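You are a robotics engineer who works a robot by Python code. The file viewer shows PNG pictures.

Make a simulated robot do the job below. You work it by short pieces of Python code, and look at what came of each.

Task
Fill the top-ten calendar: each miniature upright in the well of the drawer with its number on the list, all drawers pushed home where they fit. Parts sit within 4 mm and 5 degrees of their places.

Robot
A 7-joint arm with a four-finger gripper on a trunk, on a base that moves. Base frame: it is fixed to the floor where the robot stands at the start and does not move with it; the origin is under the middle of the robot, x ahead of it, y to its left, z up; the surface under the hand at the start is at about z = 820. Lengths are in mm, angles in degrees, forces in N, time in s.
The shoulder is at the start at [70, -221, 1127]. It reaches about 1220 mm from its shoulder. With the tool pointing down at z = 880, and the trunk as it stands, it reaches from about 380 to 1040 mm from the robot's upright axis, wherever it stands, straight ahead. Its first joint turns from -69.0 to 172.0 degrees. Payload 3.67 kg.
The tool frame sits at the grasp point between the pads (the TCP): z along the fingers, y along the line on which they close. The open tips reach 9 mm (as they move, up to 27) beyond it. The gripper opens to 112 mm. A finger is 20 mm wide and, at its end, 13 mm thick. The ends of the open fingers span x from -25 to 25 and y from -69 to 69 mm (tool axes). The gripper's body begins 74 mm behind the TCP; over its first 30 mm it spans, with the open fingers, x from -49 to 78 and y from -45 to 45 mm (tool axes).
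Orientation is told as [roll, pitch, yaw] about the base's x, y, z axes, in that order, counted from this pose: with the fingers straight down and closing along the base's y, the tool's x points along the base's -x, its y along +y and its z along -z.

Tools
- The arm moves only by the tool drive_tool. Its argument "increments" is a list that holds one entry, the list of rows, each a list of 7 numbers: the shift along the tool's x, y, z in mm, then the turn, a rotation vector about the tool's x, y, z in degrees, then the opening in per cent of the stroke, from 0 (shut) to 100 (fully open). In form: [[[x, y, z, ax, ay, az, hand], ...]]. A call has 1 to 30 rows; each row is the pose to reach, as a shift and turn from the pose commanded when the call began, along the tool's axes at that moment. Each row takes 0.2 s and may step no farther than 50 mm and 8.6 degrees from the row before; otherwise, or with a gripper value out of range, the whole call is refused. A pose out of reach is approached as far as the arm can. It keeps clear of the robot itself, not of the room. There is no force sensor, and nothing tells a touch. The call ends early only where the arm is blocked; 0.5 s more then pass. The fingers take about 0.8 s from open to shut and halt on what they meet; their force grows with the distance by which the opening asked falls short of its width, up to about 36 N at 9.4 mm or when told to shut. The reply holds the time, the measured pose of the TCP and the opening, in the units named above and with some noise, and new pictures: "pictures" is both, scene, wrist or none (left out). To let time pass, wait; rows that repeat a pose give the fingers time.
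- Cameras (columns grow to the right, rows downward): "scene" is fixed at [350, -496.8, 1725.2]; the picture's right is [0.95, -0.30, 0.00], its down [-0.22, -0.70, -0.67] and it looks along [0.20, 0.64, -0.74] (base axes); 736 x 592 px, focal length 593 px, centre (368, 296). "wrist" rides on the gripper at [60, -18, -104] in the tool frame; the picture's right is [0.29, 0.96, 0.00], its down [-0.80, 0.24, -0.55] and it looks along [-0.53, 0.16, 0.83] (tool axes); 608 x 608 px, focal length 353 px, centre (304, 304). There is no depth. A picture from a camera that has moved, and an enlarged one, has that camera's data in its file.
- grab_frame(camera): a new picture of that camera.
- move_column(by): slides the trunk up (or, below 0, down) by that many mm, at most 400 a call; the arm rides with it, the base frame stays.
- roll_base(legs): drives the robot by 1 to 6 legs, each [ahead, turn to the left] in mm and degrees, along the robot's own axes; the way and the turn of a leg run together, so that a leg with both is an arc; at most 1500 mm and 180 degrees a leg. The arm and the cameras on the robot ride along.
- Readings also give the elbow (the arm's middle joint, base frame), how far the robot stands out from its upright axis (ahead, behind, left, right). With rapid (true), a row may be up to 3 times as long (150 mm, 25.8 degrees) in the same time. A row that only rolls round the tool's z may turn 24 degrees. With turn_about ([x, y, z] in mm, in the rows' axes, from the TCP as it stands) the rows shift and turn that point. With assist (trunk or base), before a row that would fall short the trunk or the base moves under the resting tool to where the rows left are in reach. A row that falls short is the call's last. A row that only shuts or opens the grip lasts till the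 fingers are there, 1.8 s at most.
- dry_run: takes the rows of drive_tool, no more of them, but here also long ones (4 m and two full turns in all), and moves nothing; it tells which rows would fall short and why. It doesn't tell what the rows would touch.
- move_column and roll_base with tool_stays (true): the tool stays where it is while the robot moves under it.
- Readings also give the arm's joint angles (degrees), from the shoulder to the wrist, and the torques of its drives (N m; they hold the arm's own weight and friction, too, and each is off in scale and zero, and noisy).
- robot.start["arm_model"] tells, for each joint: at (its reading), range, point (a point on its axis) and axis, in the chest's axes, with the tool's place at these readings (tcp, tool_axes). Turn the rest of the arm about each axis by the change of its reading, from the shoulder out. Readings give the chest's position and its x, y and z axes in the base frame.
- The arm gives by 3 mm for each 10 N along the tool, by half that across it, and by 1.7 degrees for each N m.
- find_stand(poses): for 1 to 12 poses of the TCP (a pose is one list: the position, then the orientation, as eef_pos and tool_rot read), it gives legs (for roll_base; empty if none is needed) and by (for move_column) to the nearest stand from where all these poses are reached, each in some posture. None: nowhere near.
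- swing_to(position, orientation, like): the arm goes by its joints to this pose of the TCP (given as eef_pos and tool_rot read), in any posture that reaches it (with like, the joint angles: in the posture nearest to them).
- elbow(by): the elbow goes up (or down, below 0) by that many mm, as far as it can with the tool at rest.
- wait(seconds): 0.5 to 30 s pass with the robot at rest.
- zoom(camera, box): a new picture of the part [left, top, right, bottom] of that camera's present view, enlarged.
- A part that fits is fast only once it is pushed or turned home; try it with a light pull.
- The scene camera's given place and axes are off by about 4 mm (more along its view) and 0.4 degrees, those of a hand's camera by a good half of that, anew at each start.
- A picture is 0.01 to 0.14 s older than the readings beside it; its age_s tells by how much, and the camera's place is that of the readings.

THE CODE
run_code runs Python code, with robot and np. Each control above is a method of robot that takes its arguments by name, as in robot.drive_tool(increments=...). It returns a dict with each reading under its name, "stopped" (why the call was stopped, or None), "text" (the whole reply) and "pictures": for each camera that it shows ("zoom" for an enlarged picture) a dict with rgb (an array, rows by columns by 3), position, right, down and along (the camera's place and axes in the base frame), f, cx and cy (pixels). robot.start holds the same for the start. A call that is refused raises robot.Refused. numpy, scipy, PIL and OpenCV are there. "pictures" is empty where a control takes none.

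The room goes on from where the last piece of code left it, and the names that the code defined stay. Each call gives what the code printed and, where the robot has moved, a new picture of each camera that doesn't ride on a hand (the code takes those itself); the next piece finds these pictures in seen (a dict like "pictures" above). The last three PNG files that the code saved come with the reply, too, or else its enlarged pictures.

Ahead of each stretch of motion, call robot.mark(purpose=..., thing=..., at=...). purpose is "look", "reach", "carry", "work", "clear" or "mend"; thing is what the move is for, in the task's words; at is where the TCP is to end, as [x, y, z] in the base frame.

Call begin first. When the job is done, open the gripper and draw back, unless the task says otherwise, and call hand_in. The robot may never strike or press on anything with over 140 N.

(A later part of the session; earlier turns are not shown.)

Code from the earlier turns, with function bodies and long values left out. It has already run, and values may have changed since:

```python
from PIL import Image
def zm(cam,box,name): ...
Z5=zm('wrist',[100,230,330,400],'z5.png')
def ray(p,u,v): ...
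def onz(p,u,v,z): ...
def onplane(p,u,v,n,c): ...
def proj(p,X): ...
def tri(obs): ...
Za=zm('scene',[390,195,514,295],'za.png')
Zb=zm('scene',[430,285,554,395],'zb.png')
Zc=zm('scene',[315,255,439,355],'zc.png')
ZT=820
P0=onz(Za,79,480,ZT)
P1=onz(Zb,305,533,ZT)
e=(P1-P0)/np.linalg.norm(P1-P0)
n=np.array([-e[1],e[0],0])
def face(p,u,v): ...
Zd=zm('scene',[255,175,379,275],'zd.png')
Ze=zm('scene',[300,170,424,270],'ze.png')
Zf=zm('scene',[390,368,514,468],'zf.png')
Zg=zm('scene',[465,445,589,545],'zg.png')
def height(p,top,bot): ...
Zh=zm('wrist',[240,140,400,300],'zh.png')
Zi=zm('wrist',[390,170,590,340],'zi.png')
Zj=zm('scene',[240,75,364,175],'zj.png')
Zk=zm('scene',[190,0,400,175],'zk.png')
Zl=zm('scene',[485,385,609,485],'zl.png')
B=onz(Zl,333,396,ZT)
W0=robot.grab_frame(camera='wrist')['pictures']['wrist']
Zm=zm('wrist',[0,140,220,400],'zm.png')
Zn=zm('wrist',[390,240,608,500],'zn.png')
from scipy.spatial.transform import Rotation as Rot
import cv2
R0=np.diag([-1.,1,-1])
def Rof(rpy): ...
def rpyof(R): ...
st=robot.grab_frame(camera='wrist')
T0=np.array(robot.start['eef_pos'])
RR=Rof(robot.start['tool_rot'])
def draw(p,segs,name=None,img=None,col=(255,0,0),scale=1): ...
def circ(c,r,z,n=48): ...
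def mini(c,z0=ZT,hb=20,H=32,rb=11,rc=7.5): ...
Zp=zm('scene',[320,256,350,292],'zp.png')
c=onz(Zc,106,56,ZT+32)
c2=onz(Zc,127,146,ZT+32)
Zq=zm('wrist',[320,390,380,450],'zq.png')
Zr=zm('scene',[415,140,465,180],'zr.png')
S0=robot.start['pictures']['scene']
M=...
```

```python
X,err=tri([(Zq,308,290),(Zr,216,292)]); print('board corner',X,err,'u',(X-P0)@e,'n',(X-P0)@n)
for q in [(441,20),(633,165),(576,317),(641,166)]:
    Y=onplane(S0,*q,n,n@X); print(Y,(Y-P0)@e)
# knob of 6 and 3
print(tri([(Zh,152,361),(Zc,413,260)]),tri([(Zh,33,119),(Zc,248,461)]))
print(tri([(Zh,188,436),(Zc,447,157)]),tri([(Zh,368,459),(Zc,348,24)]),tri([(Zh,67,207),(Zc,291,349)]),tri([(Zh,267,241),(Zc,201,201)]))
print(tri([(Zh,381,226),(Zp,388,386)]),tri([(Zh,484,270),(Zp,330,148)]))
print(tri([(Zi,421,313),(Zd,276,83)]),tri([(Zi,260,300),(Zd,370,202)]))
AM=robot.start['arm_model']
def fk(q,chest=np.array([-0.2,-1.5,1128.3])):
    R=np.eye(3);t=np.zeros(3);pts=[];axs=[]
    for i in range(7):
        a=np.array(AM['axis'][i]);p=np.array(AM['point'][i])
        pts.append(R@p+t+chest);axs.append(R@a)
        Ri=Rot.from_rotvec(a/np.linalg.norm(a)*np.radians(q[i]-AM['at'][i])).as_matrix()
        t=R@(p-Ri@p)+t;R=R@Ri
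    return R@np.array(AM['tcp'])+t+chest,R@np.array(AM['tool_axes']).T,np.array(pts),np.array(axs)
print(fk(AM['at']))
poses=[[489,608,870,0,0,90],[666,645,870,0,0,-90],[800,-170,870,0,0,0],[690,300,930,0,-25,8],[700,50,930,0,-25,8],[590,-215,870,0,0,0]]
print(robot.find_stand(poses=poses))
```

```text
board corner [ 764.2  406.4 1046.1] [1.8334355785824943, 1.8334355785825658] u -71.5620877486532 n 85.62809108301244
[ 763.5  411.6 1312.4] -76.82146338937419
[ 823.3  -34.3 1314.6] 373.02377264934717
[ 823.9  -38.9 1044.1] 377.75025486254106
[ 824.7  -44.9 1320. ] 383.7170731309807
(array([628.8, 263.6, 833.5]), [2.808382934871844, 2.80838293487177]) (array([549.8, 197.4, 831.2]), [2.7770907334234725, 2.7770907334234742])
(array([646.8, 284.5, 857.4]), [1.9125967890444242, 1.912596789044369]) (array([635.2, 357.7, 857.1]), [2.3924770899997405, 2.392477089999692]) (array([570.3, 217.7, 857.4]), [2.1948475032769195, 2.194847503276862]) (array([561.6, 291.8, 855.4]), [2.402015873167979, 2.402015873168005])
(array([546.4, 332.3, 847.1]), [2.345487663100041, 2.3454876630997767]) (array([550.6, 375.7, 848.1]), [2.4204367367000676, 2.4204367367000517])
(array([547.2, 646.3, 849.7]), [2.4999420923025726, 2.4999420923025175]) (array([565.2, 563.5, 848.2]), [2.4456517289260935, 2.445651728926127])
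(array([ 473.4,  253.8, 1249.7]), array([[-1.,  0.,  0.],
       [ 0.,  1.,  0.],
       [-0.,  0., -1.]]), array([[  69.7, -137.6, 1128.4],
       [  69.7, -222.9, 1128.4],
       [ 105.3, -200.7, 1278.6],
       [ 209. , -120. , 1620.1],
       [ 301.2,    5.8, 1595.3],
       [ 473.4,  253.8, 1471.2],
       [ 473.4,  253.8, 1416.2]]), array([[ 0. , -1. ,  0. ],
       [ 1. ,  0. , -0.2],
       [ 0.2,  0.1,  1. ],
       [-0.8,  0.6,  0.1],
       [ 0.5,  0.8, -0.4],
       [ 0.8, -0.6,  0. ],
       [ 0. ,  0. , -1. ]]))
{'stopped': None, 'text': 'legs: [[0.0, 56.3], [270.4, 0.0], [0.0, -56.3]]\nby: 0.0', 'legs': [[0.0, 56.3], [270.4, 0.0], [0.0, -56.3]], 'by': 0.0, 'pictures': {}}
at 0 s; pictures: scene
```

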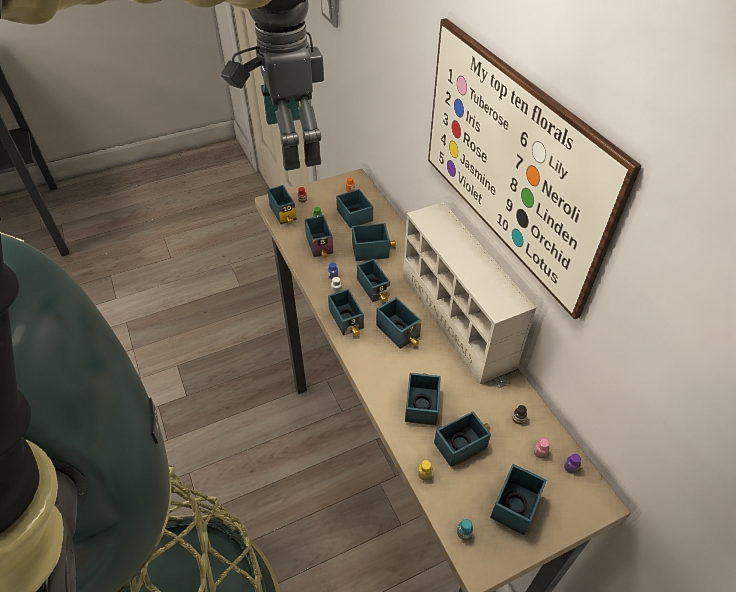

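```python
from scipy.optimize import least_squares
LIM=np.array(AM['range'])
def toolR(az,tilt=0):
    # az: azimuth of tool x (camera side); tilt: wrist leans toward the camera side
    return Rot.from_euler('z',az-180,degrees=True).as_matrix()@Rot.from_euler('y',-tilt,degrees=True).as_matrix()@R0
print(toolR(187.6,25)*100, rpyof(toolR(187.6,25)))
def ik_all(P,R,head,chestz=1128.3,n=25,seed=0):
    Rz=Rot.from_euler('z',head,degrees=True).as_matrix()
    Pl=Rz.T@np.array(P,float)+[0,0,1128.3-chestz];Rl=Rz.T@R
    rng=np.random.default_rng(seed);out=[]
    for i in range(n):
        q0=rng.uniform(LIM[:,0]*0.8,LIM[:,1]*0.8); q0[3]=90; q0[0]=rng.uniform(40,160);q0[1]=rng.uniform(-10,90)
        def f(q):
            p,Rq,_,_=fk(q); return np.r_[p-Pl,200*Rot.from_matrix(Rq@Rl.T).as_rotvec()]
        s=least_squares(f,q0,bounds=(LIM[:,0]+4,LIM[:,1]-4),max_nfev=40)
        if s.cost<0.5: out.append(np.r_[s.x,Rz@fk(s.x)[2][3]])
    return np.array(out)
r=robot.dry_run(increments=[[[-100,100,200,0,0,40,40]]]); print(r['text'])
for head in (32,):
  for nm,P,az,t in [('orange',[666,645,871],110,0),('A',[643,590,870],99,25),('yellow',[570,-108,871],180,0),('D',[688,-70,870],11,12),('insR',[640,40,985],187.6,25),('insL',[620,290,930],187.6,25)]:
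    o=ik_all(P,toolR(az,t),head,n=10); print(head,nm,len(o)); print(o[:4])
```

```text
[[-89.8 -13.2  41.9]
 [-12.   99.1   5.6]
 [-42.3   0.  -90.6]] [  0.  -25.    7.6]
every row is in reach
32 orange 6
[[ 105.5   -9.2   47.8   50.5  -47.2  -69.1  147.5  540.7  204.3 1240.6]
 [  87.6   -2.2   90.    50.5  -91.9  -88.5  154.8  586.2  170.4 1106.4]
 [  98.8   -4.8   64.7   50.6  113.9   76.3  -27.6  570.9  183.6 1192.1]
 [ 109.9  -14.2   33.8   50.6  149.8   64.6  -38.6  505.7  227.1 1270. ]]
32 A 6
[[ 101.9  -13.2   50.5   45.8  121.7   94.2  -18.2  518.4  233.8 1208.8]
 [ 106.9  -18.8   33.5   45.6  -40.3  -88.3  156.6  480.3  257.  1240.6]
 [  87.2   -7.7   87.1   45.6   83.7  110.6  -14.5  553.4  207.9 1102. ]
 [  93.4   -8.8   72.4   45.6   99.   103.8  -14.7  547.8  214.1 1147.9]]
32 yellow 0
[]
32 D 4
[[ 149.5   51.1    4.9  119.9  121.    56.2   49.   558.7 -388.8 1393.4]
 [  68.2   78.5  109.1  119.9   95.8   95.8   62.2  555.4 -508.7 1088.7]
 [ 128.8  -14.4  -40.4  119.9 -127.4   50.6  -47.5  472.   157.9 1426.3]
 [  85.3   79.1   90.1  119.9   97.6   92.2   61.8  557.5 -508.5 1117.6]]
32 insR 8
[[ 161.6   -6.    -9.6  139.6  -49.8    1.    68.8  319.4   -6.6 1608.4]
 [ 160.3   38.1   12.9  139.6   82.3   46.4  -77.   490.6 -326.8 1506.6]
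 [ 154.1   51.3   24.   139.6 -100.   -61.2  100.1  537.5 -394.7 1416.6]
 [ 161.6   -5.9   -9.5  139.6  -40.5    1.    59.5  319.5   -7.2 1608.5]]
32 insL 7
[[ 150.4  -16.6   12.   121.4  129.8   12.   -87.4  328.7  126.2 1542.4]
 [ 150.9  -18.9   10.6  121.4  -39.6  -10.2   83.   312.7  139.2 1539. ]
 [ 150.8  -18.5   10.9  121.4  138.    10.5  -94.7  316.   136.5 1539.7]
 [ 147.2   -5.2   19.1  121.4  -74.7  -23.4  111.8  407.6   61.9 1544.2]]
at 0 s; pictures: scene
```

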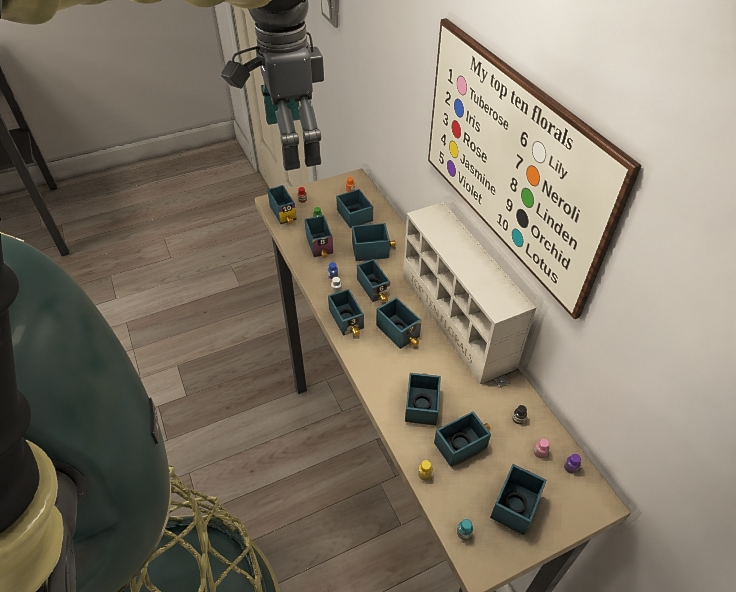

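```python
LIM[3]=[-2,150]
for head in (22,25,28):
  s=''
  for nm,P,az,t in [('orange',[666,645,871],110,0),('orangeUp',[666,645,960],110,0),('A',[643,590,870],99,25),('red',[562,645,871],187,0),('yellow',[570,-108,871],180,0),('teal',[593,-215,871],180,0),('insR',[620,40,985],187.6,25),('insRlow',[620,40,925],187.6,25),('7',[645,140,880],-70,25)]:
    o=ik_all(P,toolR(az,t),head,n=4); s+=f' {nm}:{o[:,3].mean() if len(o) else -1:.0f}'
  print(head,s)
print(robot.find_stand(poses=[[666,645,871,0,0,-70]]))
print(robot.find_stand(poses=[[643,590,870,0,-25,-81]]))
```

```text
22  orange:35 orangeUp:35 A:-1 red:54 yellow:138 teal:136 insR:137 insRlow:137 7:118
25  orange:41 orangeUp:-1 A:-1 red:57 yellow:139 teal:137 insR:138 insRlow:139 7:119
28  orange:45 orangeUp:45 A:-1 red:60 yellow:140 teal:138 insR:140 insRlow:140 7:121
{'stopped': None, 'text': 'legs: [[0.0, 56.3], [270.4, 0.0], [0.0, -56.3]]\nby: 0.0', 'legs': [[0.0, 56.3], [270.4, 0.0], [0.0, -56.3]], 'by': 0.0, 'pictures': {}}
{'stopped': None, 'text': 'legs: [[0.0, 56.3], [270.4, 0.0], [0.0, -56.3]]\nby: 0.0', 'legs': [[0.0, 56.3], [270.4, 0.0], [0.0, -56.3]], 'by': 0.0, 'pictures': {}}
at 0 s; pictures: scene
```

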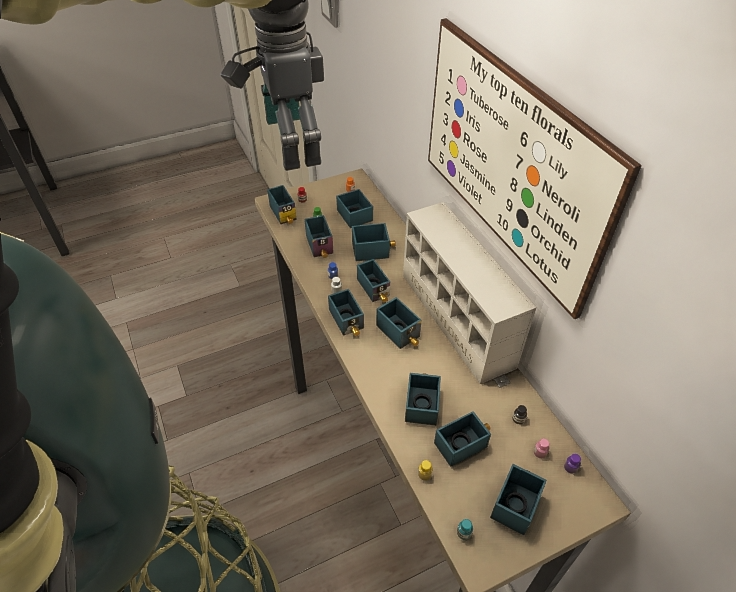

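```python
LOG=[]   # (tag, reading, wrist picture)
def rd(r): return {k:r[k] for k in ('t','eef_pos','tool_rot','gripper_width','joint angles','elbow','stopped') if k in r}
robot.mark(purpose='reach',thing='Neroli miniature (stand in front of the calendar)',at=[376,600,1248])
r=robot.roll_base(legs=[[0,-78],[-290,0],[0,85.6]])
print(r['text'])
R1=r
W1=robot.grab_frame(camera='wrist')['pictures']['wrist']; Image.fromarray(W1['rgb']).save('w1.png')
RR=Rof(r['tool_rot']);print('cam in tool',RR.T@(W1['position']-r['eef_pos']), RR.T@W1['along']*1000,RR.T@W1['right']*1000)
```

```text
t: 9.1
eef_pos: [397.6, 582.4, 1248.3]
tool_rot: [0.0, 0.0, 4.5]
gripper_width: 112.0
joint angles: [166.7, -8.2, 52.6, 98.0, -6.1, -67.6, 55.2]
joint torques: [19.46, 30.93, 2.14, -14.05, 0.11, 0.09, -0.04]
elbow: [163.9, 191.3, 1620.6]
trunk travel left (down, up): [-575.0, 265.0]
robot x, y, heading: [-51.8, 289.7, 4.3]
stands out: [537.0, 280.0, 333.0, 300.0]
chest position: [-53.4, 289.3, 1127.1]
chest axes: [[0.9968, 0.0805, -0.0001], [-0.0805, 0.9968, 0.0003], [0.0002, -0.0003, 1.0]]
cam in tool [  59.5  -18.1 -102.1] [-530.6  162.1  832. ] [290.  957.   -1.4]
at 9 s; pictures: scene, w1.png
```

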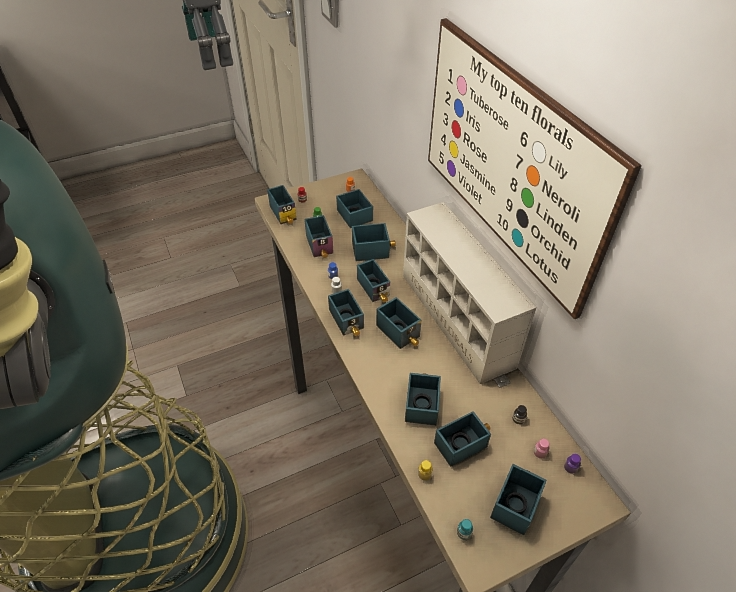

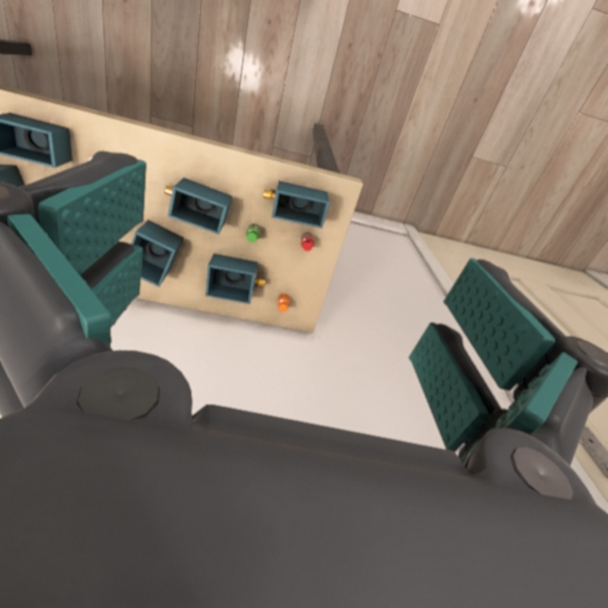

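```python
np.set_printoptions(precision=2,suppress=True)
for i in range(4):
    g=robot.grab_frame(camera='wrist'); p=g['pictures']['wrist']; print(p['position'],p['along']*1000,p['right']*1000,p['age_s'], np.abs(p['rgb'].astype(int)-W1['rgb']).mean())
print(g['text'])
Zt=zm('wrist',[180,160,340,320],'zt.png'); print(Zt['position'])
print(fk(R1['joint angles'],np.zeros(3))[0], fk(robot.start['joint angles'],np.zeros(3))[0])
```

```text
[ 339.7  559.7 1350.4] [ 516.2  203.2 -832. ] [-364.2  931.3    1.4] 0.104 3.472300972414589
[ 339.7  559.7 1350.4] [ 516.2  203.2 -832. ] [-364.2  931.3    1.4] 0.104 13.237336247691598
[ 339.7  559.7 1350.4] [ 516.2  203.2 -832. ] [-364.2  931.3    1.4] 0.104 1.6035580058287164
[ 339.7  559.7 1350.4] [ 516.2  203.2 -832. ] [-364.2  931.3    1.4] 0.104 10.463180978762697
taken
[ 339.7  559.7 1350.4]
[473.26 254.81 120.77] [473.79 254.76 121.57]
at 9 s; pictures: zt.png
```

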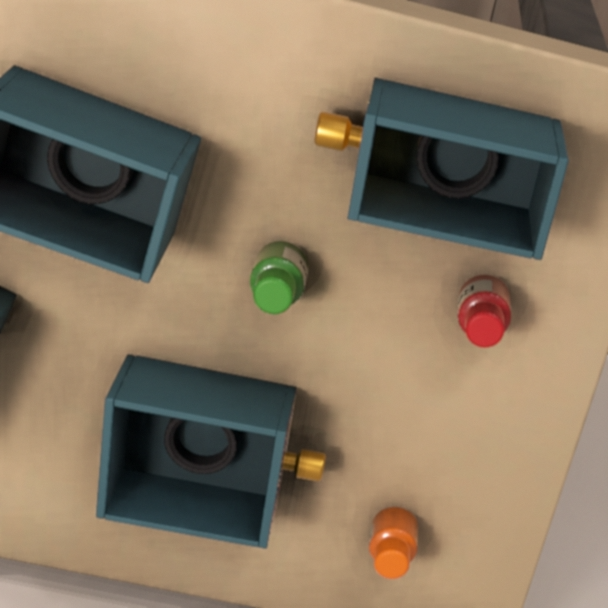

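```python
lib=r'''
from scipy.ndimage import map_coordinates, gaussian_filter, gaussian_filter1d
MP=np.array([60.,-18,-104]); _a=np.array([-60,18,94.]);_a/=np.linalg.norm(_a);_r=np.array([18,60,0.]);_r/=np.linalg.norm(_r)
MR=np.c_[_r,np.cross(_a,_r),_a]
def rv(v): return Rot.from_rotvec(np.radians(v)).as_matrix()
def camR(p):
    U,S,Vt=np.linalg.svd(np.c_[p['right'],p['down'],p['along']]); return U@Vt
def tool_from(r,p):
    R1=camR(p)@MR.T; T1=np.array(p['position'])-R1@MP
    R2=Rof(r['tool_rot']);T2=np.array(r['eef_pos'],float)
    return (T1+T2)/2, Rot.from_matrix([R1,R2]).mean().as_matrix()
G=dict(mount=np.zeros(6),scene=np.zeros(6),zt=np.array([818.]))
VIEWS={}
def addview(name,r,p):
    T,R=tool_from(r,p); VIEWS[name]=dict(T=T,R=R,r=rd(r)); G['v_'+name]=np.zeros(6)
def toolpose(name,G):
    V=VIEWS[name];d=G['v_'+name]; return V['T']+d[:3], rv(d[3:])@V['R']
def campose(view,G):
    if view=='scene':
        d=G['scene']; return S0['position']+d[:3], rv(d[3:])@SR
    T,R=toolpose(view,G); m=G['mount']
    return T+R@(MP+m[:3]), R@rv(m[3:])@MR
SR=camR(S0)
def cal(p,view,g=None):
    o,R=campose(view,G if g is None else g); q=dict(p); q.update(position=o,right=R[:,0],down=R[:,1],along=R[:,2]); return q
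# ---- models: local points -> world
DW={'10':(40,50),'8':(45,50),'A':(60,42),'B':(60,50),'6':(40,42),'3':(45,42),'7':(50,50),'C':(55,42),'D':(50,42),'E':(55,50)}
G['ddim']=np.array([0.,0,0,0])  # dw, dl, dh(low), dh(tall)
G['mdim']=np.array([11.,19,8,32])
def ddims(k,G):
    w,h=DW[k];d=G['ddim']; return np.array([74+d[1],w+d[0],h+(d[2] if h<45 else d[3])])
def objT(k,G):
    s=G[k]
    if len(s)==6: return s[:3],Rot.from_euler('z',s[3],degrees=True).as_matrix()@rv([s[4],s[5],0])
    c,sn=(np.cos(np.radians(s[2])),np.sin(np.radians(s[2]))) if len(s)==3 else (1,0)
    return np.array([s[0],s[1],G['zt'][0]]),np.array([[c,-sn,0],[sn,c,0],[0,0,1]])
def world(k,U,G):
    t,R=objT(k,G); kk=k.split('@')[0]
    if kk[0]=='d': L=U*ddims(kk[2:],G)
    elif kk[0]=='m':
        md=G['mdim']; rr=np.where(U[:,2]>0,md[2],md[0]); s=U[:,3]
        L=np.c_[rr*U[:,0],rr*U[:,1],np.where(U[:,2]>0,md[1]+s*(md[3]-md[1]),s*md[1])]
    else: L=caselocal(U,G)
    return L@R.T+t
def box_edges(k,o,G,sil=True):
    t,R=objT(k,G); dm=ddims(k.split('@')[0][2:],G); c=R.T@(o-t)/dm
    lo=np.array([-.5,-.5,0]);hi=np.array([.5,.5,1]);out=[]
    for ax in range(3):
        a,b=[i for i in range(3) if i!=ax]
        for sa in (0,1):
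            for sb in (0,1):
                va=c[a]>hi[a] if sa else c[a]<lo[a]; vb=c[b]>hi[b] if sb else c[b]<lo[b]
                if (va!=vb) or (not sil and va and vb):
                    A=np.zeros(3);A[a]=(hi if sa else lo)[a];A[b]=(hi if sb else lo)[b];B=A.copy();A[ax]=lo[ax];B[ax]=hi[ax];out.append((A,B))
    return out
def samples(k,p,G):
    o=p['position'];kk=k.split('@')[0];U=[];U2=[]
    if kk[0]=='d':
        for A,B in box_edges(k,o,G):
            for s in np.linspace(.1,.9,9): U.append(A+(B-A)*s);U2.append(A+(B-A)*(s+.01))
        U=np.array(U);U2=np.array(U2); ctr=world(k,np.array([[0,0,.5]]),G); ctr=np.repeat(ctr,len(U),0)
    elif kk[0]=='m':
        t,R=objT(k,G);c=R.T@(o-t);a0=np.arctan2(c[1],c[0]);rho=np.hypot(c[0],c[1]);C=[]
        def add(a,part,s,da,ds): U.append([np.cos(a),np.sin(a),part,s]);U2.append([np.cos(a+da),np.sin(a+da),part,s+ds]);C.append([0,0,part,s])
        for a in np.linspace(-80,80,11): add(a0+np.pi+np.radians(a),1,1,.01,0); add(a0+np.radians(a),0,0,.01,0)
        for sg in (-1,1):
            if rho>15:
                for s in np.linspace(.15,.85,5): add(a0+sg*np.arccos(11/rho),0,s,0,.01)
                for s in (.6,.85): add(a0+sg*np.arccos(8/rho),1,s,0,.01)
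            for a in (95,105,115): add(a0+sg*np.radians(a),0,1,.01,0)
        U=np.array(U);U2=np.array(U2);ctr=world(k,np.array(C,float),G)
    else: return casesamples(k,p,G)
    uv=proj(p,world(k,U,G));t=proj(p,world(k,U2,G))-uv;t/=np.linalg.norm(t,axis=1)[:,None]+1e-9
    nr=np.c_[t[:,1],-t[:,0]];sg=np.sign(((uv-proj(p,ctr))*nr).sum(1));nr*=sg[:,None]
    return U,uv,nr
def tanlike(c):
    s=c.sum(-1)+1e-6; r,g,b=c[...,0]/s,c[...,1]/s,c[...,2]/s
    return (r>.35)&(r<.47)&(g>.305)&(g<.36)&(r-b>.06)&(r-b<.26)&(s>110)
def measure(k,p,view,srch=3.0,g=None):
    g=G if g is None else g
    q=cal(p,view,g);U,uv,nr=samples(k,q,g)
    dist=np.linalg.norm(objT(k,g)[0]-q['position']);pxmm=q['f']/dist
    if 'sm' not in p: p['sm']=gaussian_filter(p['rgb'].astype(np.float32),(0.8,0.8,0))
    im=p['sm'];H,W=im.shape[:2];Rr=max(srch*pxmm,3);off=max(3.,.5*pxmm)
    s=np.arange(-Rr-off,Rr+off+.01,.5);out=[];kk=k[0];no=int(off/.5)
    for u,x,m in zip(U,uv,nr):
        if not(Rr<x[0]<W-Rr and Rr<x[1]<H-Rr): continue
        t=np.array([-m[1],m[0]]);tt=np.array([-2,-1,0,1,2])*(1.0 if kk!='m' else .5)
        pts=x+s[:,None,None]*m+tt[None,:,None]*t-.5
        c=np.stack([map_coordinates(im[...,i],[pts[...,1],pts[...,0]],order=1,mode='nearest').mean(1) for i in range(3)],-1)
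        dc=gaussian_filter1d(c,1.5,axis=0,order=1)*2
        if kk=='d': sc=dc[:,0]-0.3*dc[:,2]
        elif kk=='m': sc=np.linalg.norm(dc,axis=1)
        else: sc=np.abs(dc.mean(1))
        best=None
        for i in range(no,len(s)-no):
            if sc[i]>=sc[i-1] and sc[i]>sc[i+1] and sc[i]>(1.5 if kk!='c' else 1.2):
                ci,co=c[i-no],c[i+no]
                if kk=='d' and not(ci[2]>ci[0] and co[0]>co[2]*1.08 and co.sum()>110): continue
                if kk=='m' and not tanlike(co): continue
                if kk=='c' and not(ci[0]>ci[2]*1.03 and co[0]>co[2]*1.03 and max(ci[0],co[0])>110): continue
                v=sc[i]*(1-.5*(s[i]/Rr)**2)
                if best is None or v>best[0]: best=(v,i)
        if best:
            i=best[1];den=sc[i-1]-2*sc[i]+sc[i+1];d=s[i]+(.25*(sc[i-1]-sc[i+1])/den if den<0 else 0)
            out.append((u,x+d*m,m))
    if len(out)<4: return None
    return dict(k=k,view=view,f=p['f'],cx=p['cx'],cy=p['cy'],U=np.array([o[0] for o in out]),x=np.array([o[1] for o in out]),n=np.array([o[2] for o in out]),pxmm=pxmm)
def resid(m,g):
    o,R=campose(m['view'],g);X=(world(m['k'],m['U'],g)-o)@R
    uv=np.c_[m['cx']+m['f']*X[:,0]/X[:,2],m['cy']+m['f']*X[:,1]/X[:,2]]
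    return ((uv-m['x'])*m['n']).sum(1)/m['pxmm']
PRI={'mount':(np.zeros(6),np.array([2,2,2.5,.25,.25,.25])),'scene':(np.zeros(6),np.array([4,4,5,.4,.4,.4])),'ddim':(np.zeros(4),np.ones(4)),'mdim':(np.array([11.,19,8,32]),np.ones(4))}
VS=np.array([.45,.45,.45,.07,.07,.07])
def solve(ms,keys,sig=.5,nfev=25,extra=None):
    ms=[m for m in ms if m is not None];sz=[len(G[k]) for k in keys];ix=np.r_[0,np.cumsum(sz)]
    def un(x):
        g=dict(G)
        for i,k in enumerate(keys): g[k]=x[ix[i]:ix[i+1]]
        return g
    def one(m,g):
        r=resid(m,g); return np.sign(r)*np.sqrt(np.log1p((r/.3)**2))*.3/sig
    def pri(g):
        out=[np.zeros(1)]
        for k in keys:
            if k in PRI: out.append((g[k]-PRI[k][0])/PRI[k][1])
            elif k[:2]=='v_': out.append(g[k]/VS)
        if extra: out.append(extra(g))
        return np.concatenate(out)
    def f(x):
        g=un(x); return np.concatenate([one(m,g) for m in ms]+[pri(g)])
    off=np.r_[0,np.cumsum([len(m['x']) for m in ms])]
    def dep(m,k):
        return k==m['k'] or k=='zt' or (k=='ddim' and m['k'][0]=='d') or (k=='mdim' and m['k'][0]=='m') or (k=='cdim' and m['k'][0]=='c') or (k=='scene' and m['view']=='scene') or (k=='mount' and m['view']!='scene') or k=='v_'+m['view']
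    def jac(x):
        f0=f(x);J=np.zeros((len(f0),len(x)))
        for i,k in enumerate(keys):
            dm=[j for j,m in enumerate(ms) if dep(m,k)]
            for c in range(ix[i],ix[i+1]):
                y=x.copy();y[c]+=1e-4;g=un(y)
                for j in dm: J[off[j]:off[j+1],c]=(one(ms[j],g)-f0[off[j]:off[j+1]])/1e-4
                J[off[-1]:,c]=(pri(g)-f0[off[-1]:])/1e-4
        return J
    s=least_squares(f,np.concatenate([G[k] for k in keys]).astype(float),jac,max_nfev=nfev,x_scale='jac')
    g=un(s.x)
    for k in keys: G[k]=g[k].copy()
    sd=np.sqrt(np.diag(np.linalg.pinv(s.jac.T@s.jac)))
    return {k:sd[ix[i]:ix[i+1]] for i,k in enumerate(keys)}
def wire(k,g=None):
    g=G if g is None else g
    if k[0]=='d':
        c=np.array([[-.5,-.5],[.5,-.5],[.5,.5],[-.5,.5],[-.5,-.5]])
        return [world(k,np.c_[c,np.full(5,z)],g) for z in (0,1)]+[world(k,np.array([[*q,0],[*q,1]]),g) for q in c[:4]]
    if k[0]=='m':
        a=np.linspace(0,2*np.pi,41); return [world(k,np.c_[np.cos(a),np.sin(a),np.full(41,pt),np.full(41,s)],g) for pt,s in ((0,0),(0,1),(1,1))]
    return casewire(k,g)
def show(p,view,ks,name=None,ms=()):
    im=draw(cal(p,view),[s for k in ks for s in wire(k)])
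    for m in ms:
        if m is not None:
            for x in m['x']: cv2.circle(im,tuple(np.round(x-.5).astype(int).tolist()),1,(255,255,0),-1)
    if name: Image.fromarray(im).save(name)
    return im
def zoomat(cam,view,X,rad,g=None):
    base=S0 if cam=='scene' else W0; q=cal(base,view,g); uv=proj(q,X)[0]; r=rad*q['f']/((np.array(X)-q['position'])@q['along'])
    H,W=base['rgb'].shape[:2]; r=min(max(r,H/12),H/2); rx=r*W/H
    u=min(max(uv[0],rx),W-rx);v=min(max(uv[1],r),H-r)
    return robot.zoom(camera=cam,box=[int(round(u-rx)),int(round(v-r)),int(round(u+rx)),int(round(v+r))])['pictures']['zoom']
def mosaic(ims,name,nc=2,s=1.0):
    h=max(i.shape[0] for i in ims);w=max(i.shape[1] for i in ims);nr=(len(ims)+nc-1)//nc
    o=np.zeros((h*nr,w*min(nc,len(ims)),3),np.uint8)
    for j,i in enumerate(ims): o[j//nc*h:j//nc*h+i.shape[0],j%nc*w:j%nc*w+i.shape[1]]=i
    if s!=1: o=cv2.resize(o,None,fx=s,fy=s,interpolation=cv2.INTER_AREA)
    Image.fromarray(o).save(name)
'''
exec(lib)
G['zt'][0]=820
for k,v in {'10':(488.7,608.1,-81.3),'8':(543.7,474.3,-90.4),'A':(648.6,547.6,98.9),'B':(646.8,421,-9.5),'6':(617.2,311.6,-80.6),'3':(539.6,245.1,-82.7),'7':(627.7,185.8,-69.7),'C':(611.9,13.1,64.5),'D':(646,-78,11.3),'E':(685.7,-200.2,42.6)}.items(): G['d_'+k]=np.array(v,float)
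for k,(p,u,v) in M.items(): G['m_'+k]=onz(p,u,v,852)[:2]
OBJ=[k for k in G if k[:2] in('d_','m_')]
SP={k:zoomat('scene','scene',objT(k,G)[0]+[0,0,22],60) for k in OBJ}
for it in range(2):
    MS={k:measure(k,SP[k],'scene',3 if it==0 else 1.5) for k in OBJ}
    sd=solve(list(MS.values()),OBJ+['ddim','mdim'])
print(G['ddim'],G['mdim'])
for k in OBJ: print(k,G[k],len(MS[k]['x']),np.median(np.abs(resid(MS[k],G))).round(2))
mosaic([show(SP[k],'scene',[k],ms=[MS[k]]) for k in ('d_7','d_A','m_orange','m_white')],'o1.png')
```

```text
[-0.24  0.56  0.46  0.5 ] [10.87 19.06  7.88 32.2 ]
d_10 [488.65 606.92 -81.28] 37 0.03
d_8 [543.65 473.7  -90.29] 36 0.06
d_A [648.34 546.94  98.69] 49 0.08
d_B [646.59 420.41  -9.38] 45 0.07
d_6 [617.6  311.64 -81.  ] 34 0.03
d_3 [539.95 245.95 -83.15] 39 0.06
d_7 [627.7  185.12 -69.86] 35 0.05
d_C [611.87  13.11  64.6 ] 43 0.06
d_D [645.83 -78.53  11.5 ] 45 0.09
d_E [ 685.06 -200.98   42.83] 43 0.08
m_red [544.14 641.31] 42 0.09
m_green [561.42 557.26] 25 0.06
m_orange [666.36 644.35] 34 0.09
m_blue [546.99 370.19] 38 0.07
m_white [542.62 326.5 ] 28 0.1
m_black [762.12 -63.37] 42 0.06
m_pink [ 766.71 -131.58] 40 0.09
m_violet [ 801.41 -170.56] 40 0.11
m_yellow [ 569.79 -109.41] 38 0.07
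m_teal [ 592.18 -215.18] 38 0.1
at 9 s; pictures: o1.png
```

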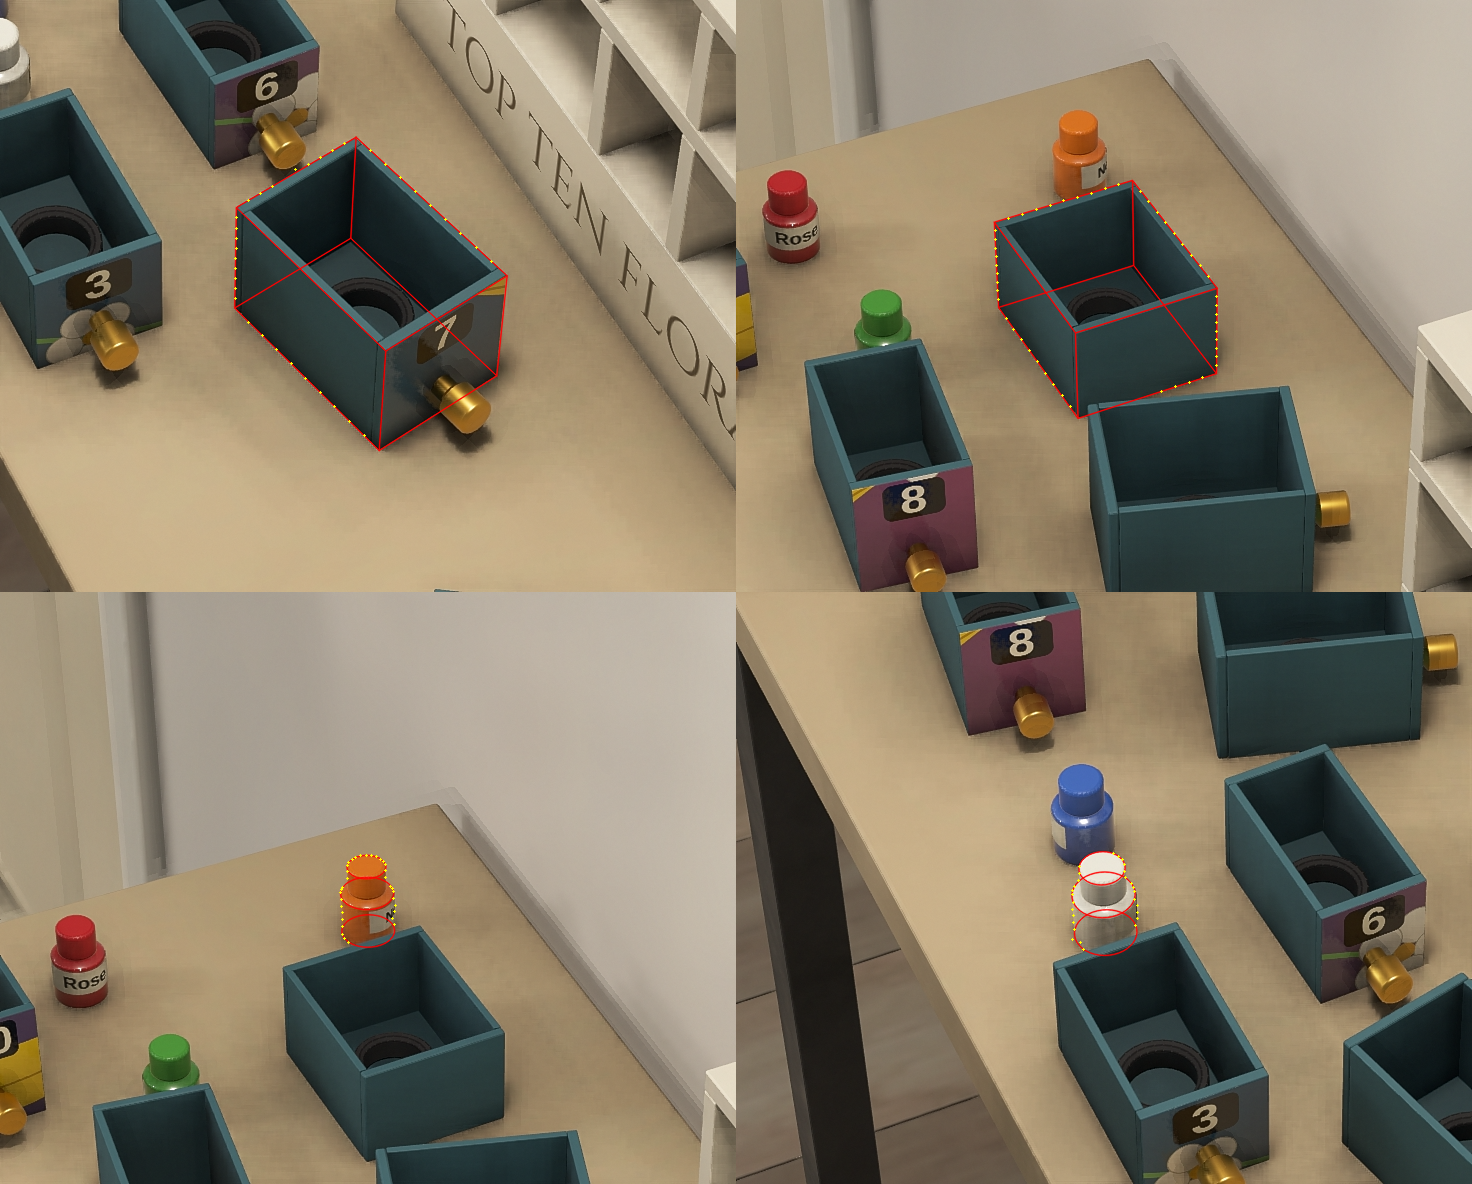

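```python
lib2=r'''
ROWS={'L':['7','B','10','E','8'],'U':['3','C','D','6','A']}
def cv_(c0=0,**k):
    v=np.zeros(9);v[8]=c0
    for a,b in k.items(): v[['t','c','p','hl','s','hu','top','d'].index(a)]=b
    return v
CL=cv_(250,c=5,t=6); CH=cv_(p=1,hl=1,s=1,hu=1,top=1)
SLOT={}
for row,ks in ROWS.items():
    u=cv_(t=1); z0=cv_(p=1) if row=='L' else cv_(p=1,hl=1,s=1); z1=z0+(cv_(hl=1) if row=='L' else cv_(hu=1))
    for k in ks:
        u1=u+cv_(DW[k][0],c=1); SLOT[k]=(CL/2-u,CL/2-u1,z0,z1); u=u1+cv_(t=1)
def cpt(x,y,z): return np.r_[x,y,z]
Z9=cv_()
def caselocal(U,G): return U.reshape(-1,3,9)@np.r_[G['cdim'],1]
def caseedges():
    E=[]
    for k,(y0,y1,z0,z1) in SLOT.items():
        c=[cpt(Z9,y0,z0),cpt(Z9,y1,z0),cpt(Z9,y1,z1),cpt(Z9,y0,z1)]
        E+=[(c[i],c[(i+1)%4],5) for i in range(4)]
    d=cv_(d=1)
    E+=[(cpt(Z9,CL/2,CH),cpt(Z9,-CL/2,CH),15),(cpt(Z9,CL/2,Z9),cpt(Z9,CL/2,CH),9),(cpt(Z9,-CL/2,Z9),cpt(Z9,-CL/2,CH),9),(cpt(Z9,CL/2,CH),cpt(d,CL/2,CH),7),(cpt(Z9,-CL/2,CH),cpt(d,-CL/2,CH),7),(cpt(d,CL/2,CH),cpt(d,-CL/2,CH),9)]
    return E
CE=caseedges()
def casewire(k,g): return [world(k,np.array([A,B]),g) for A,B,_ in CE]
def casesamples(k,p,G):
    U=np.array([A+(B-A)*s for A,B,m in CE for s in np.linspace(.15,.85,m)]);U2=np.array([A+(B-A)*(s+.01) for A,B,m in CE for s in np.linspace(.15,.85,m)])
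    X=world(k,U,G); ok=(X-p['position'])@p['along']>20; U=U[ok];U2=U2[ok]
    uv=proj(p,world(k,U,G));t=proj(p,world(k,U2,G))-uv;t/=np.linalg.norm(t,axis=1)[:,None]
    return U,uv,np.c_[t[:,1],-t[:,0]]
def slotpose(k,g=None):
    g=G if g is None else g
    y0,y1,z0,z1=SLOT[k]; return world('case',np.array([cpt(Z9,(y0+y1)/2,(z0+z1)/2)]),g)[0]
'''
exec(lib2)
G['cdim']=np.array([7,2.3,60,52,8,44.5,7.5,83.]); PRI['cdim']=(G['cdim'].copy(),np.ones(8)*2)
G['case']=np.array([*((P0+P1)/2)[:2],7.62])
CP=[zoomat('scene','scene',slotpose(k),70) for k in ('3','D','A')]+[Za,Zb]
for it in range(3):
    MC=[measure('case',p,'scene',[2,1.2,1][it]) for p in CP]
    sd=solve(MC,['case','cdim'])
print(G['case'],G['cdim'],sd,[(len(m['x']),np.median(np.abs(resid(m,G))).round(2)) for m in MC])
mosaic([show(CP[i],'scene',['case'],ms=[MC[i]]) for i in (0,2)],'o1.png')
Image.fromarray(CP[1]['rgb']).save('o2.png')
```

```text
[708.17 172.7    7.59] [ 7.51  1.73 59.54 53.93  6.93 45.73  7.01 80.47] {'case': array([0.81, 1.52, 0.02]), 'cdim': array([0.09, 0.15, 1.92, 0.2 , 0.15, 0.18, 0.14, 0.23])} [(118, np.float64(0.04)), (188, np.float64(0.04)), (147, np.float64(0.05)), (152, np.float64(0.04)), (124, np.float64(0.05))]
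at 9 s; pictures: o1.png, o2.png
```

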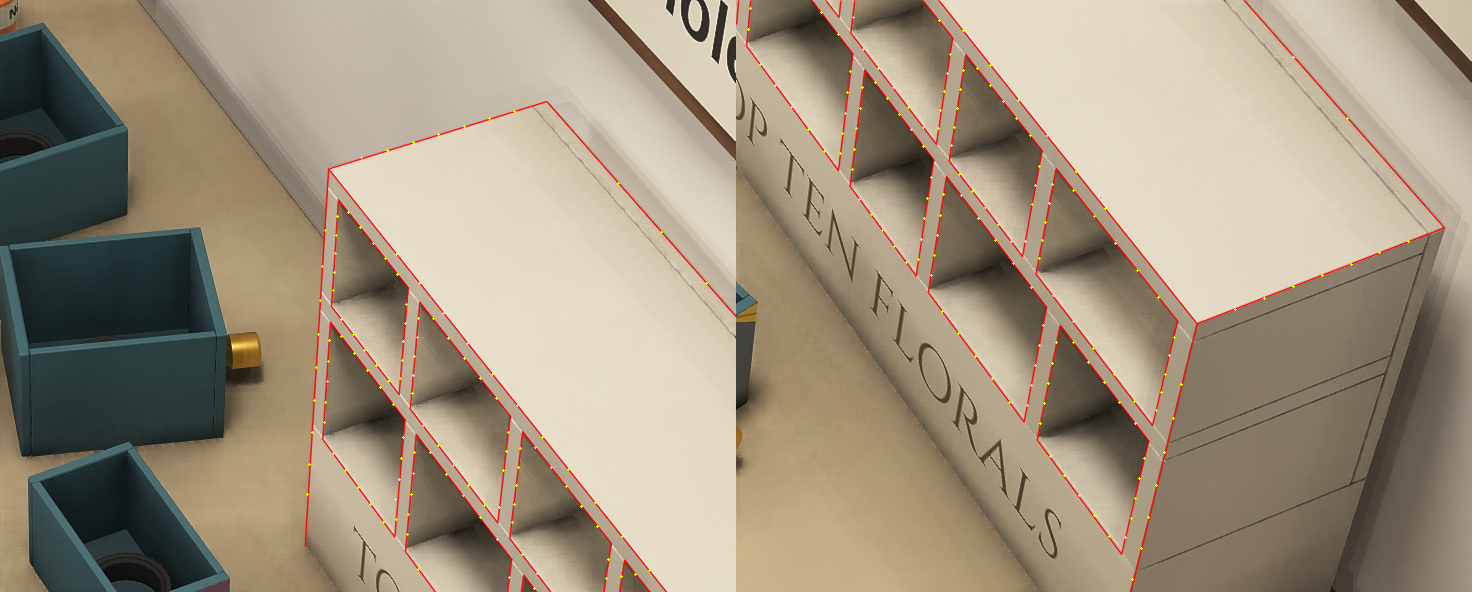

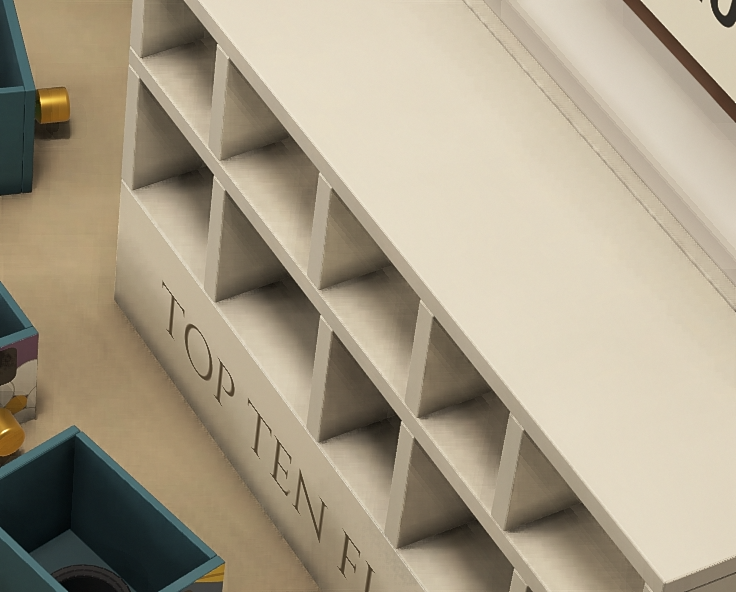

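```python
CE.append((cpt(Z9,CL/2,Z9),cpt(Z9,-CL/2,Z9),21))
MC=[measure('case',p,'scene',1.5) for p in CP]; solve(MC,['case','cdim']); print(G['cdim'])
addview('w0',robot.start,W0); addview('w1',R1,W1)
# rough first alignment from hand-picked points
pairs=[('w0',Z5,(555,363),Za,(103,107)),('w0',Z5,(267,43),Zc,(510,460)),('w0',Z5,(417,120),Zc,(484,250)),('w0',Zh,(188,436),Zc,(447,157)),('w0',Zh,(267,241),Zc,(201,201)),('w0',Zi,(421,313),Zd,(276,83)),('w0',Zi,(260,300),Zd,(370,202)),('w1',Zt,(485,328),Zd,(276,83)),('w1',Zt,(273,295),Zd,(370,202)),('w1',Zt,(391,562),Ze,(298,53))]
Hs=[173,51,51,43,43,32,32,32,32,32]
def ff(x):
    g=dict(G);g['scene']=x[:6];g['mount']=x[6:12];o=[]
    for (v,p,q,ps,qs),h in zip(pairs,Hs):
        o+=list((onz(cal(p,v,g),*q,x[12]+h)-onz(cal(ps,'scene',g),*qs,x[12]+h))[:2])
    return np.r_[o,x[:6]/PRI['scene'][1],x[6:12]/PRI['mount'][1]]
s=least_squares(ff,np.r_[np.zeros(12),818]); print(s.x,s.fun[:20])
old={k:proj(cal(S0,'scene'),objT(k,G)[0])[0] for k in OBJ+['case']}
G['scene']=s.x[:6];G['mount']=s.x[6:12];G['zt'][0]=s.x[12]
for k in old: G[k][:2]=onz(cal(S0,'scene'),*old[k],G['zt'][0])[:2]
solve(list(MS.values())+MC,OBJ+['case'])
WP=[('w0',Zh,['d_3','d_6','m_white','m_blue','d_B']),('w0',Z5,['d_7','case']),('w0',Zi,['d_8','d_10','m_red','m_green']),('w1',Zt,['d_10','d_8','d_A','m_red','m_green','m_orange'])]
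CAL=['scene','mount','zt','ddim','mdim','cdim','case']
for it in range(2):
    MW=[measure(k,p,v,[3,1.5][it]) for v,p,ks in WP for k in ks]
    sd=solve(list(MS.values())+MC+MW,OBJ+CAL+['v_w0','v_w1'],nfev=12)
for k in CAL+['v_w0','v_w1','m_orange']: print(k,G[k],sd[k])
print([(m['k'],len(m['x']),np.median(np.abs(resid(m,G))).round(2)) for m in MW if m])
mosaic([show(p,v,ks) for v,p,ks in WP],'o1.png')
```

```text
[ 7.52  1.77 58.77 53.98  6.93 45.77  7.01 80.54]
[  2.64   5.26  -1.23  -0.13  -0.12  -0.04   0.4   -1.37  -0.3    0.2
   0.03  -0.02 816.57] [-0.45 -0.38  1.11 -0.16 -0.28  0.62 -0.41 -0.3   0.15  1.13  0.09 -0.06
  0.09  0.29 -0.16  0.04 -0.12 -0.31  0.15 -0.54]
scene [ 4.27  3.91 -2.78  0.1  -0.1   0.09] [2.28 2.26 2.4  0.03 0.03 0.11]
mount [ 0.68 -0.84 -0.75 -0.05  0.08 -0.25] [1.82 1.82 2.25 0.07 0.08 0.12]
zt [817.86] [2.64]
ddim [-0.26  0.56  0.5   0.38] [0.12 0.18 0.19 0.2 ]
mdim [10.8  19.57  7.86 32.4 ] [0.05 0.29 0.06 0.18]
cdim [ 7.67  1.79 58.55 53.94  6.87 45.8   7.05 80.79] [0.07 0.14 0.21 0.19 0.13 0.16 0.12 0.23]
case [713.71 180.48   7.63] [2.05 2.02 0.11]
v_w0 [-0.11 -0.17 -0.07  0.    0.01 -0.02] [0.42 0.42 0.38 0.06 0.06 0.05]
v_w1 [ 0.07  0.13  0.09  0.02 -0.    0.05] [0.43 0.43 0.38 0.06 0.06 0.05]
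m_orange [670.97 652.67] [2.26 2.32]
[('d_3', 53, np.float64(0.07)), ('d_6', 54, np.float64(0.11)), ('m_white', 38, np.float64(0.13)), ('m_blue', 38, np.float64(0.17)), ('d_B', 38, np.float64(0.1)), ('d_7', 49, np.float64(0.11)), ('case', 218, np.float64(0.11)), ('d_8', 36, np.float64(0.07)), ('d_10', 36, np.float64(0.04)), ('m_red', 41, np.float64(0.16)), ('m_green', 37, np.float64(0.2)), ('d_10', 53, np.float64(0.08)), ('d_8', 36, np.float64(0.06)), ('d_A', 54, np.float64(0.16)), ('m_red', 38, np.float64(0.15)), ('m_green', 36, np.float64(0.17)), ('m_orange', 40, np.float64(0.12))]
at 9 s; pictures: o1.png
```

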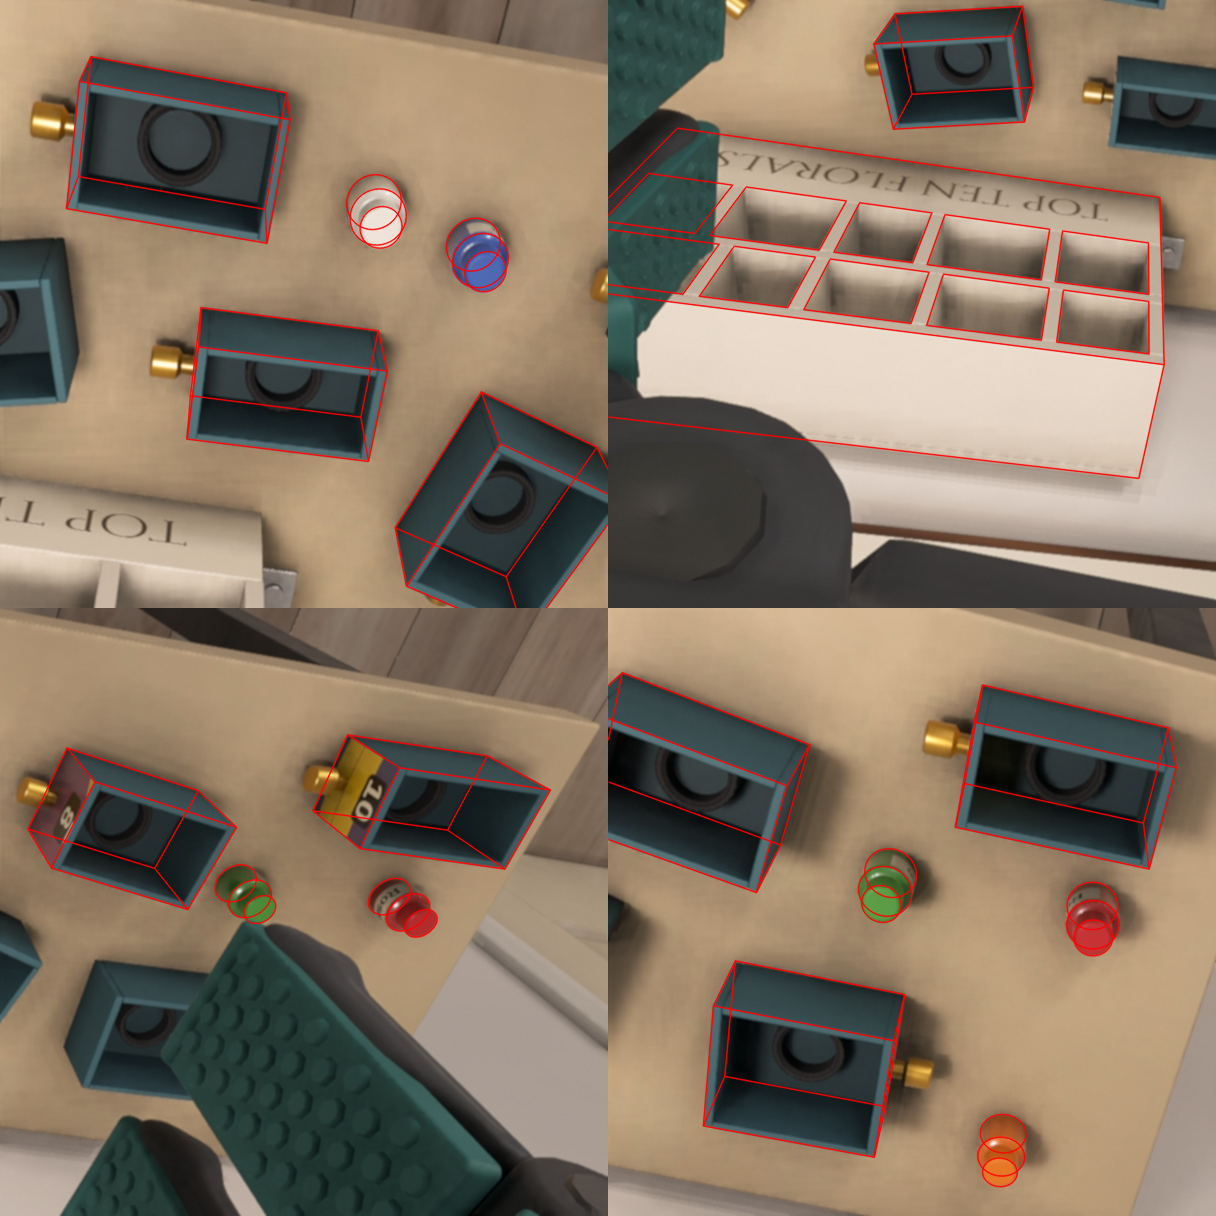

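```python
lib3=r'''
def poseR(az,tilt=0,side=0):
    return Rot.from_euler('z',az-180,degrees=True).as_matrix()@Rot.from_euler('y',-tilt,degrees=True).as_matrix()@Rot.from_euler('x',side,degrees=True).as_matrix()@R0
def W(p,az=None,tilt=None,side=None,op=None,v=46,rad=40): return dict(p=np.array(p,float),az=az,tilt=tilt,side=side,op=op,v=v,rad=rad)
def plan(wps,start=None,acc=16.):
    S=[CMD['s'].copy() if start is None else np.array(start,float)]
    for w in wps:
        s=S[-1].copy();s[:3]=w['p']
        for i,k in enumerate(('az','tilt','side','op')):
            if w[k] is not None: s[3+i]=w[k]
        S.append(s)
    def dist(d): return max(np.linalg.norm(d[:3]),np.linalg.norm(d[3:6])*46/8.2,abs(d[6])*.5,1e-6)
    Ls=[dist(S[i+1]-S[i]) for i in range(len(wps))];P=[S[0]];V=[]
    for i,w in enumerate(wps):
        a,b=S[i],S[i+1]
        r=0 if i==len(wps)-1 else min(w['rad'],Ls[i]*(.9 if i==0 else .5),Ls[i+1]*(.9 if i==len(wps)-2 else .5))
        e=b+(a-b)*r/Ls[i];p0=P[-1]
        for t in np.linspace(0,1,max(int(dist(e-p0)),2))[1:]: P.append(p0+(e-p0)*t);V.append(w['v'])
        if r>0:
            c=b+(S[i+2]-b)*r/Ls[i+1]
            for t in np.linspace(0,1,max(int(2*r),3))[1:]: P.append((1-t)**2*e+2*t*(1-t)*b+t*t*c);V.append(w['v']*(1-t)+wps[i+1]['v']*t)
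    P=np.array(P);ds=np.array([dist(d) for d in np.diff(P,axis=0)]);v=np.r_[2.,V];v[-1]=2.
    for i in range(1,len(v)): v[i]=min(v[i],np.sqrt(v[i-1]**2+2*acc*ds[i-1]))
    for i in range(len(v)-2,-1,-1): v[i]=min(v[i],np.sqrt(v[i+1]**2+2*acc*ds[i]))
    t=np.r_[0,np.cumsum(2*ds/(v[1:]+v[:-1]))];N=max(int(np.ceil(t[-1])),1)
    tt=np.linspace(0,t[-1],N+1)[1:]
    return np.array([np.interp(tt,t,P[:,j]) for j in range(7)]).T
def rows_of(states,s0):
    Rc=poseR(*s0[3:6])
    return [[*map(float,Rc.T@(s[:3]-s0[:3])),*map(float,np.degrees(Rot.from_matrix(Rc.T@poseR(*s[3:6])).as_rotvec())),float(np.clip(s[6]/1.12,0,100))] for s in states]
def dry(states):
    st=np.array(states); st=st if len(st)<=30 else st[np.round(np.linspace(0,len(st)-1,30)).astype(int)]
    return robot.dry_run(increments=[rows_of(st,CMD['s'])])['text']
NV=[2]
def run(states,view=True):
    states=np.array(states)
    nch=int(np.ceil(len(states)/30))
    for ch in np.array_split(states,nch):
        r=robot.drive_tool(increments=[rows_of(ch,CMD['s'])])
        CMD['s']=ch[-1].copy(); CMD['r']=r
        if r['stopped'] or 'short' in r['text']: print('!!',r['text']); raise RuntimeError('stopped')
    p=robot.grab_frame(camera='wrist')['pictures']['wrist']; name='w%d'%NV[0];NV[0]+=1
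    addview(name,r,p); V=VIEWS[name];V['p']=p;V['cmd']=CMD['s'].copy();CMD['view']=name
    print(name,'t',r['t'],'cmd',CMD['s'],'| meas-cmd',V['T']-CMD['s'][:3],np.degrees(Rot.from_matrix(V['R']@poseR(*CMD['s'][3:6]).T).as_rotvec()),'open',r['gripper_width'],'q',r['joint angles'],'elbow',r['elbow'])
    return name
def go(wps,**k):
    st=plan(wps,**k); d=dry(st)
    if 'every row is in reach' not in d: print(d); raise RuntimeError('dry run')
    return run(st)
def grip(op,n=1):
    s=CMD['s'].copy();s[6]=op;return run([s]*n)
def wpic(name='w.png'): Image.fromarray(VIEWS[CMD['view']]['p']['rgb']).save(name)
def cm(k):
    return objT(k,G)[0]
def dirv(az): return np.array([np.cos(np.radians(az)),np.sin(np.radians(az)),0])
'''
exec(lib3)
T,R=toolpose('w1',G); a=rpyof(R); print(T,a)
CMD={'s':np.r_[T,180+a[2],0,0,112]}
o=cm('m_orange')
robot.mark(purpose='reach',thing='Neroli miniature (orange)',at=[o[0],o[1],869])
v=go([W([o[0]-15,o[1],1020],az=113,op=34,rad=80),W([o[0],o[1],935],az=110,op=34)])
wpic()
```

```text
[ 397.88  582.66 1247.45] [ 0.06 -0.    4.63]
w2 t 12.2 cmd [670.97 652.67 935.   110.     0.     0.    34.  ] | meas-cmd [ 1.58 -0.22  0.86] [ 0.05 -0.02 -0.12] open 34.1 q [122.6, -16.9, 44.1, 70.0, -33.0, -60.3, 131.2] elbow [443.6, 286.3, 1365.6]
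at 12 s; pictures: scene, w.png
```

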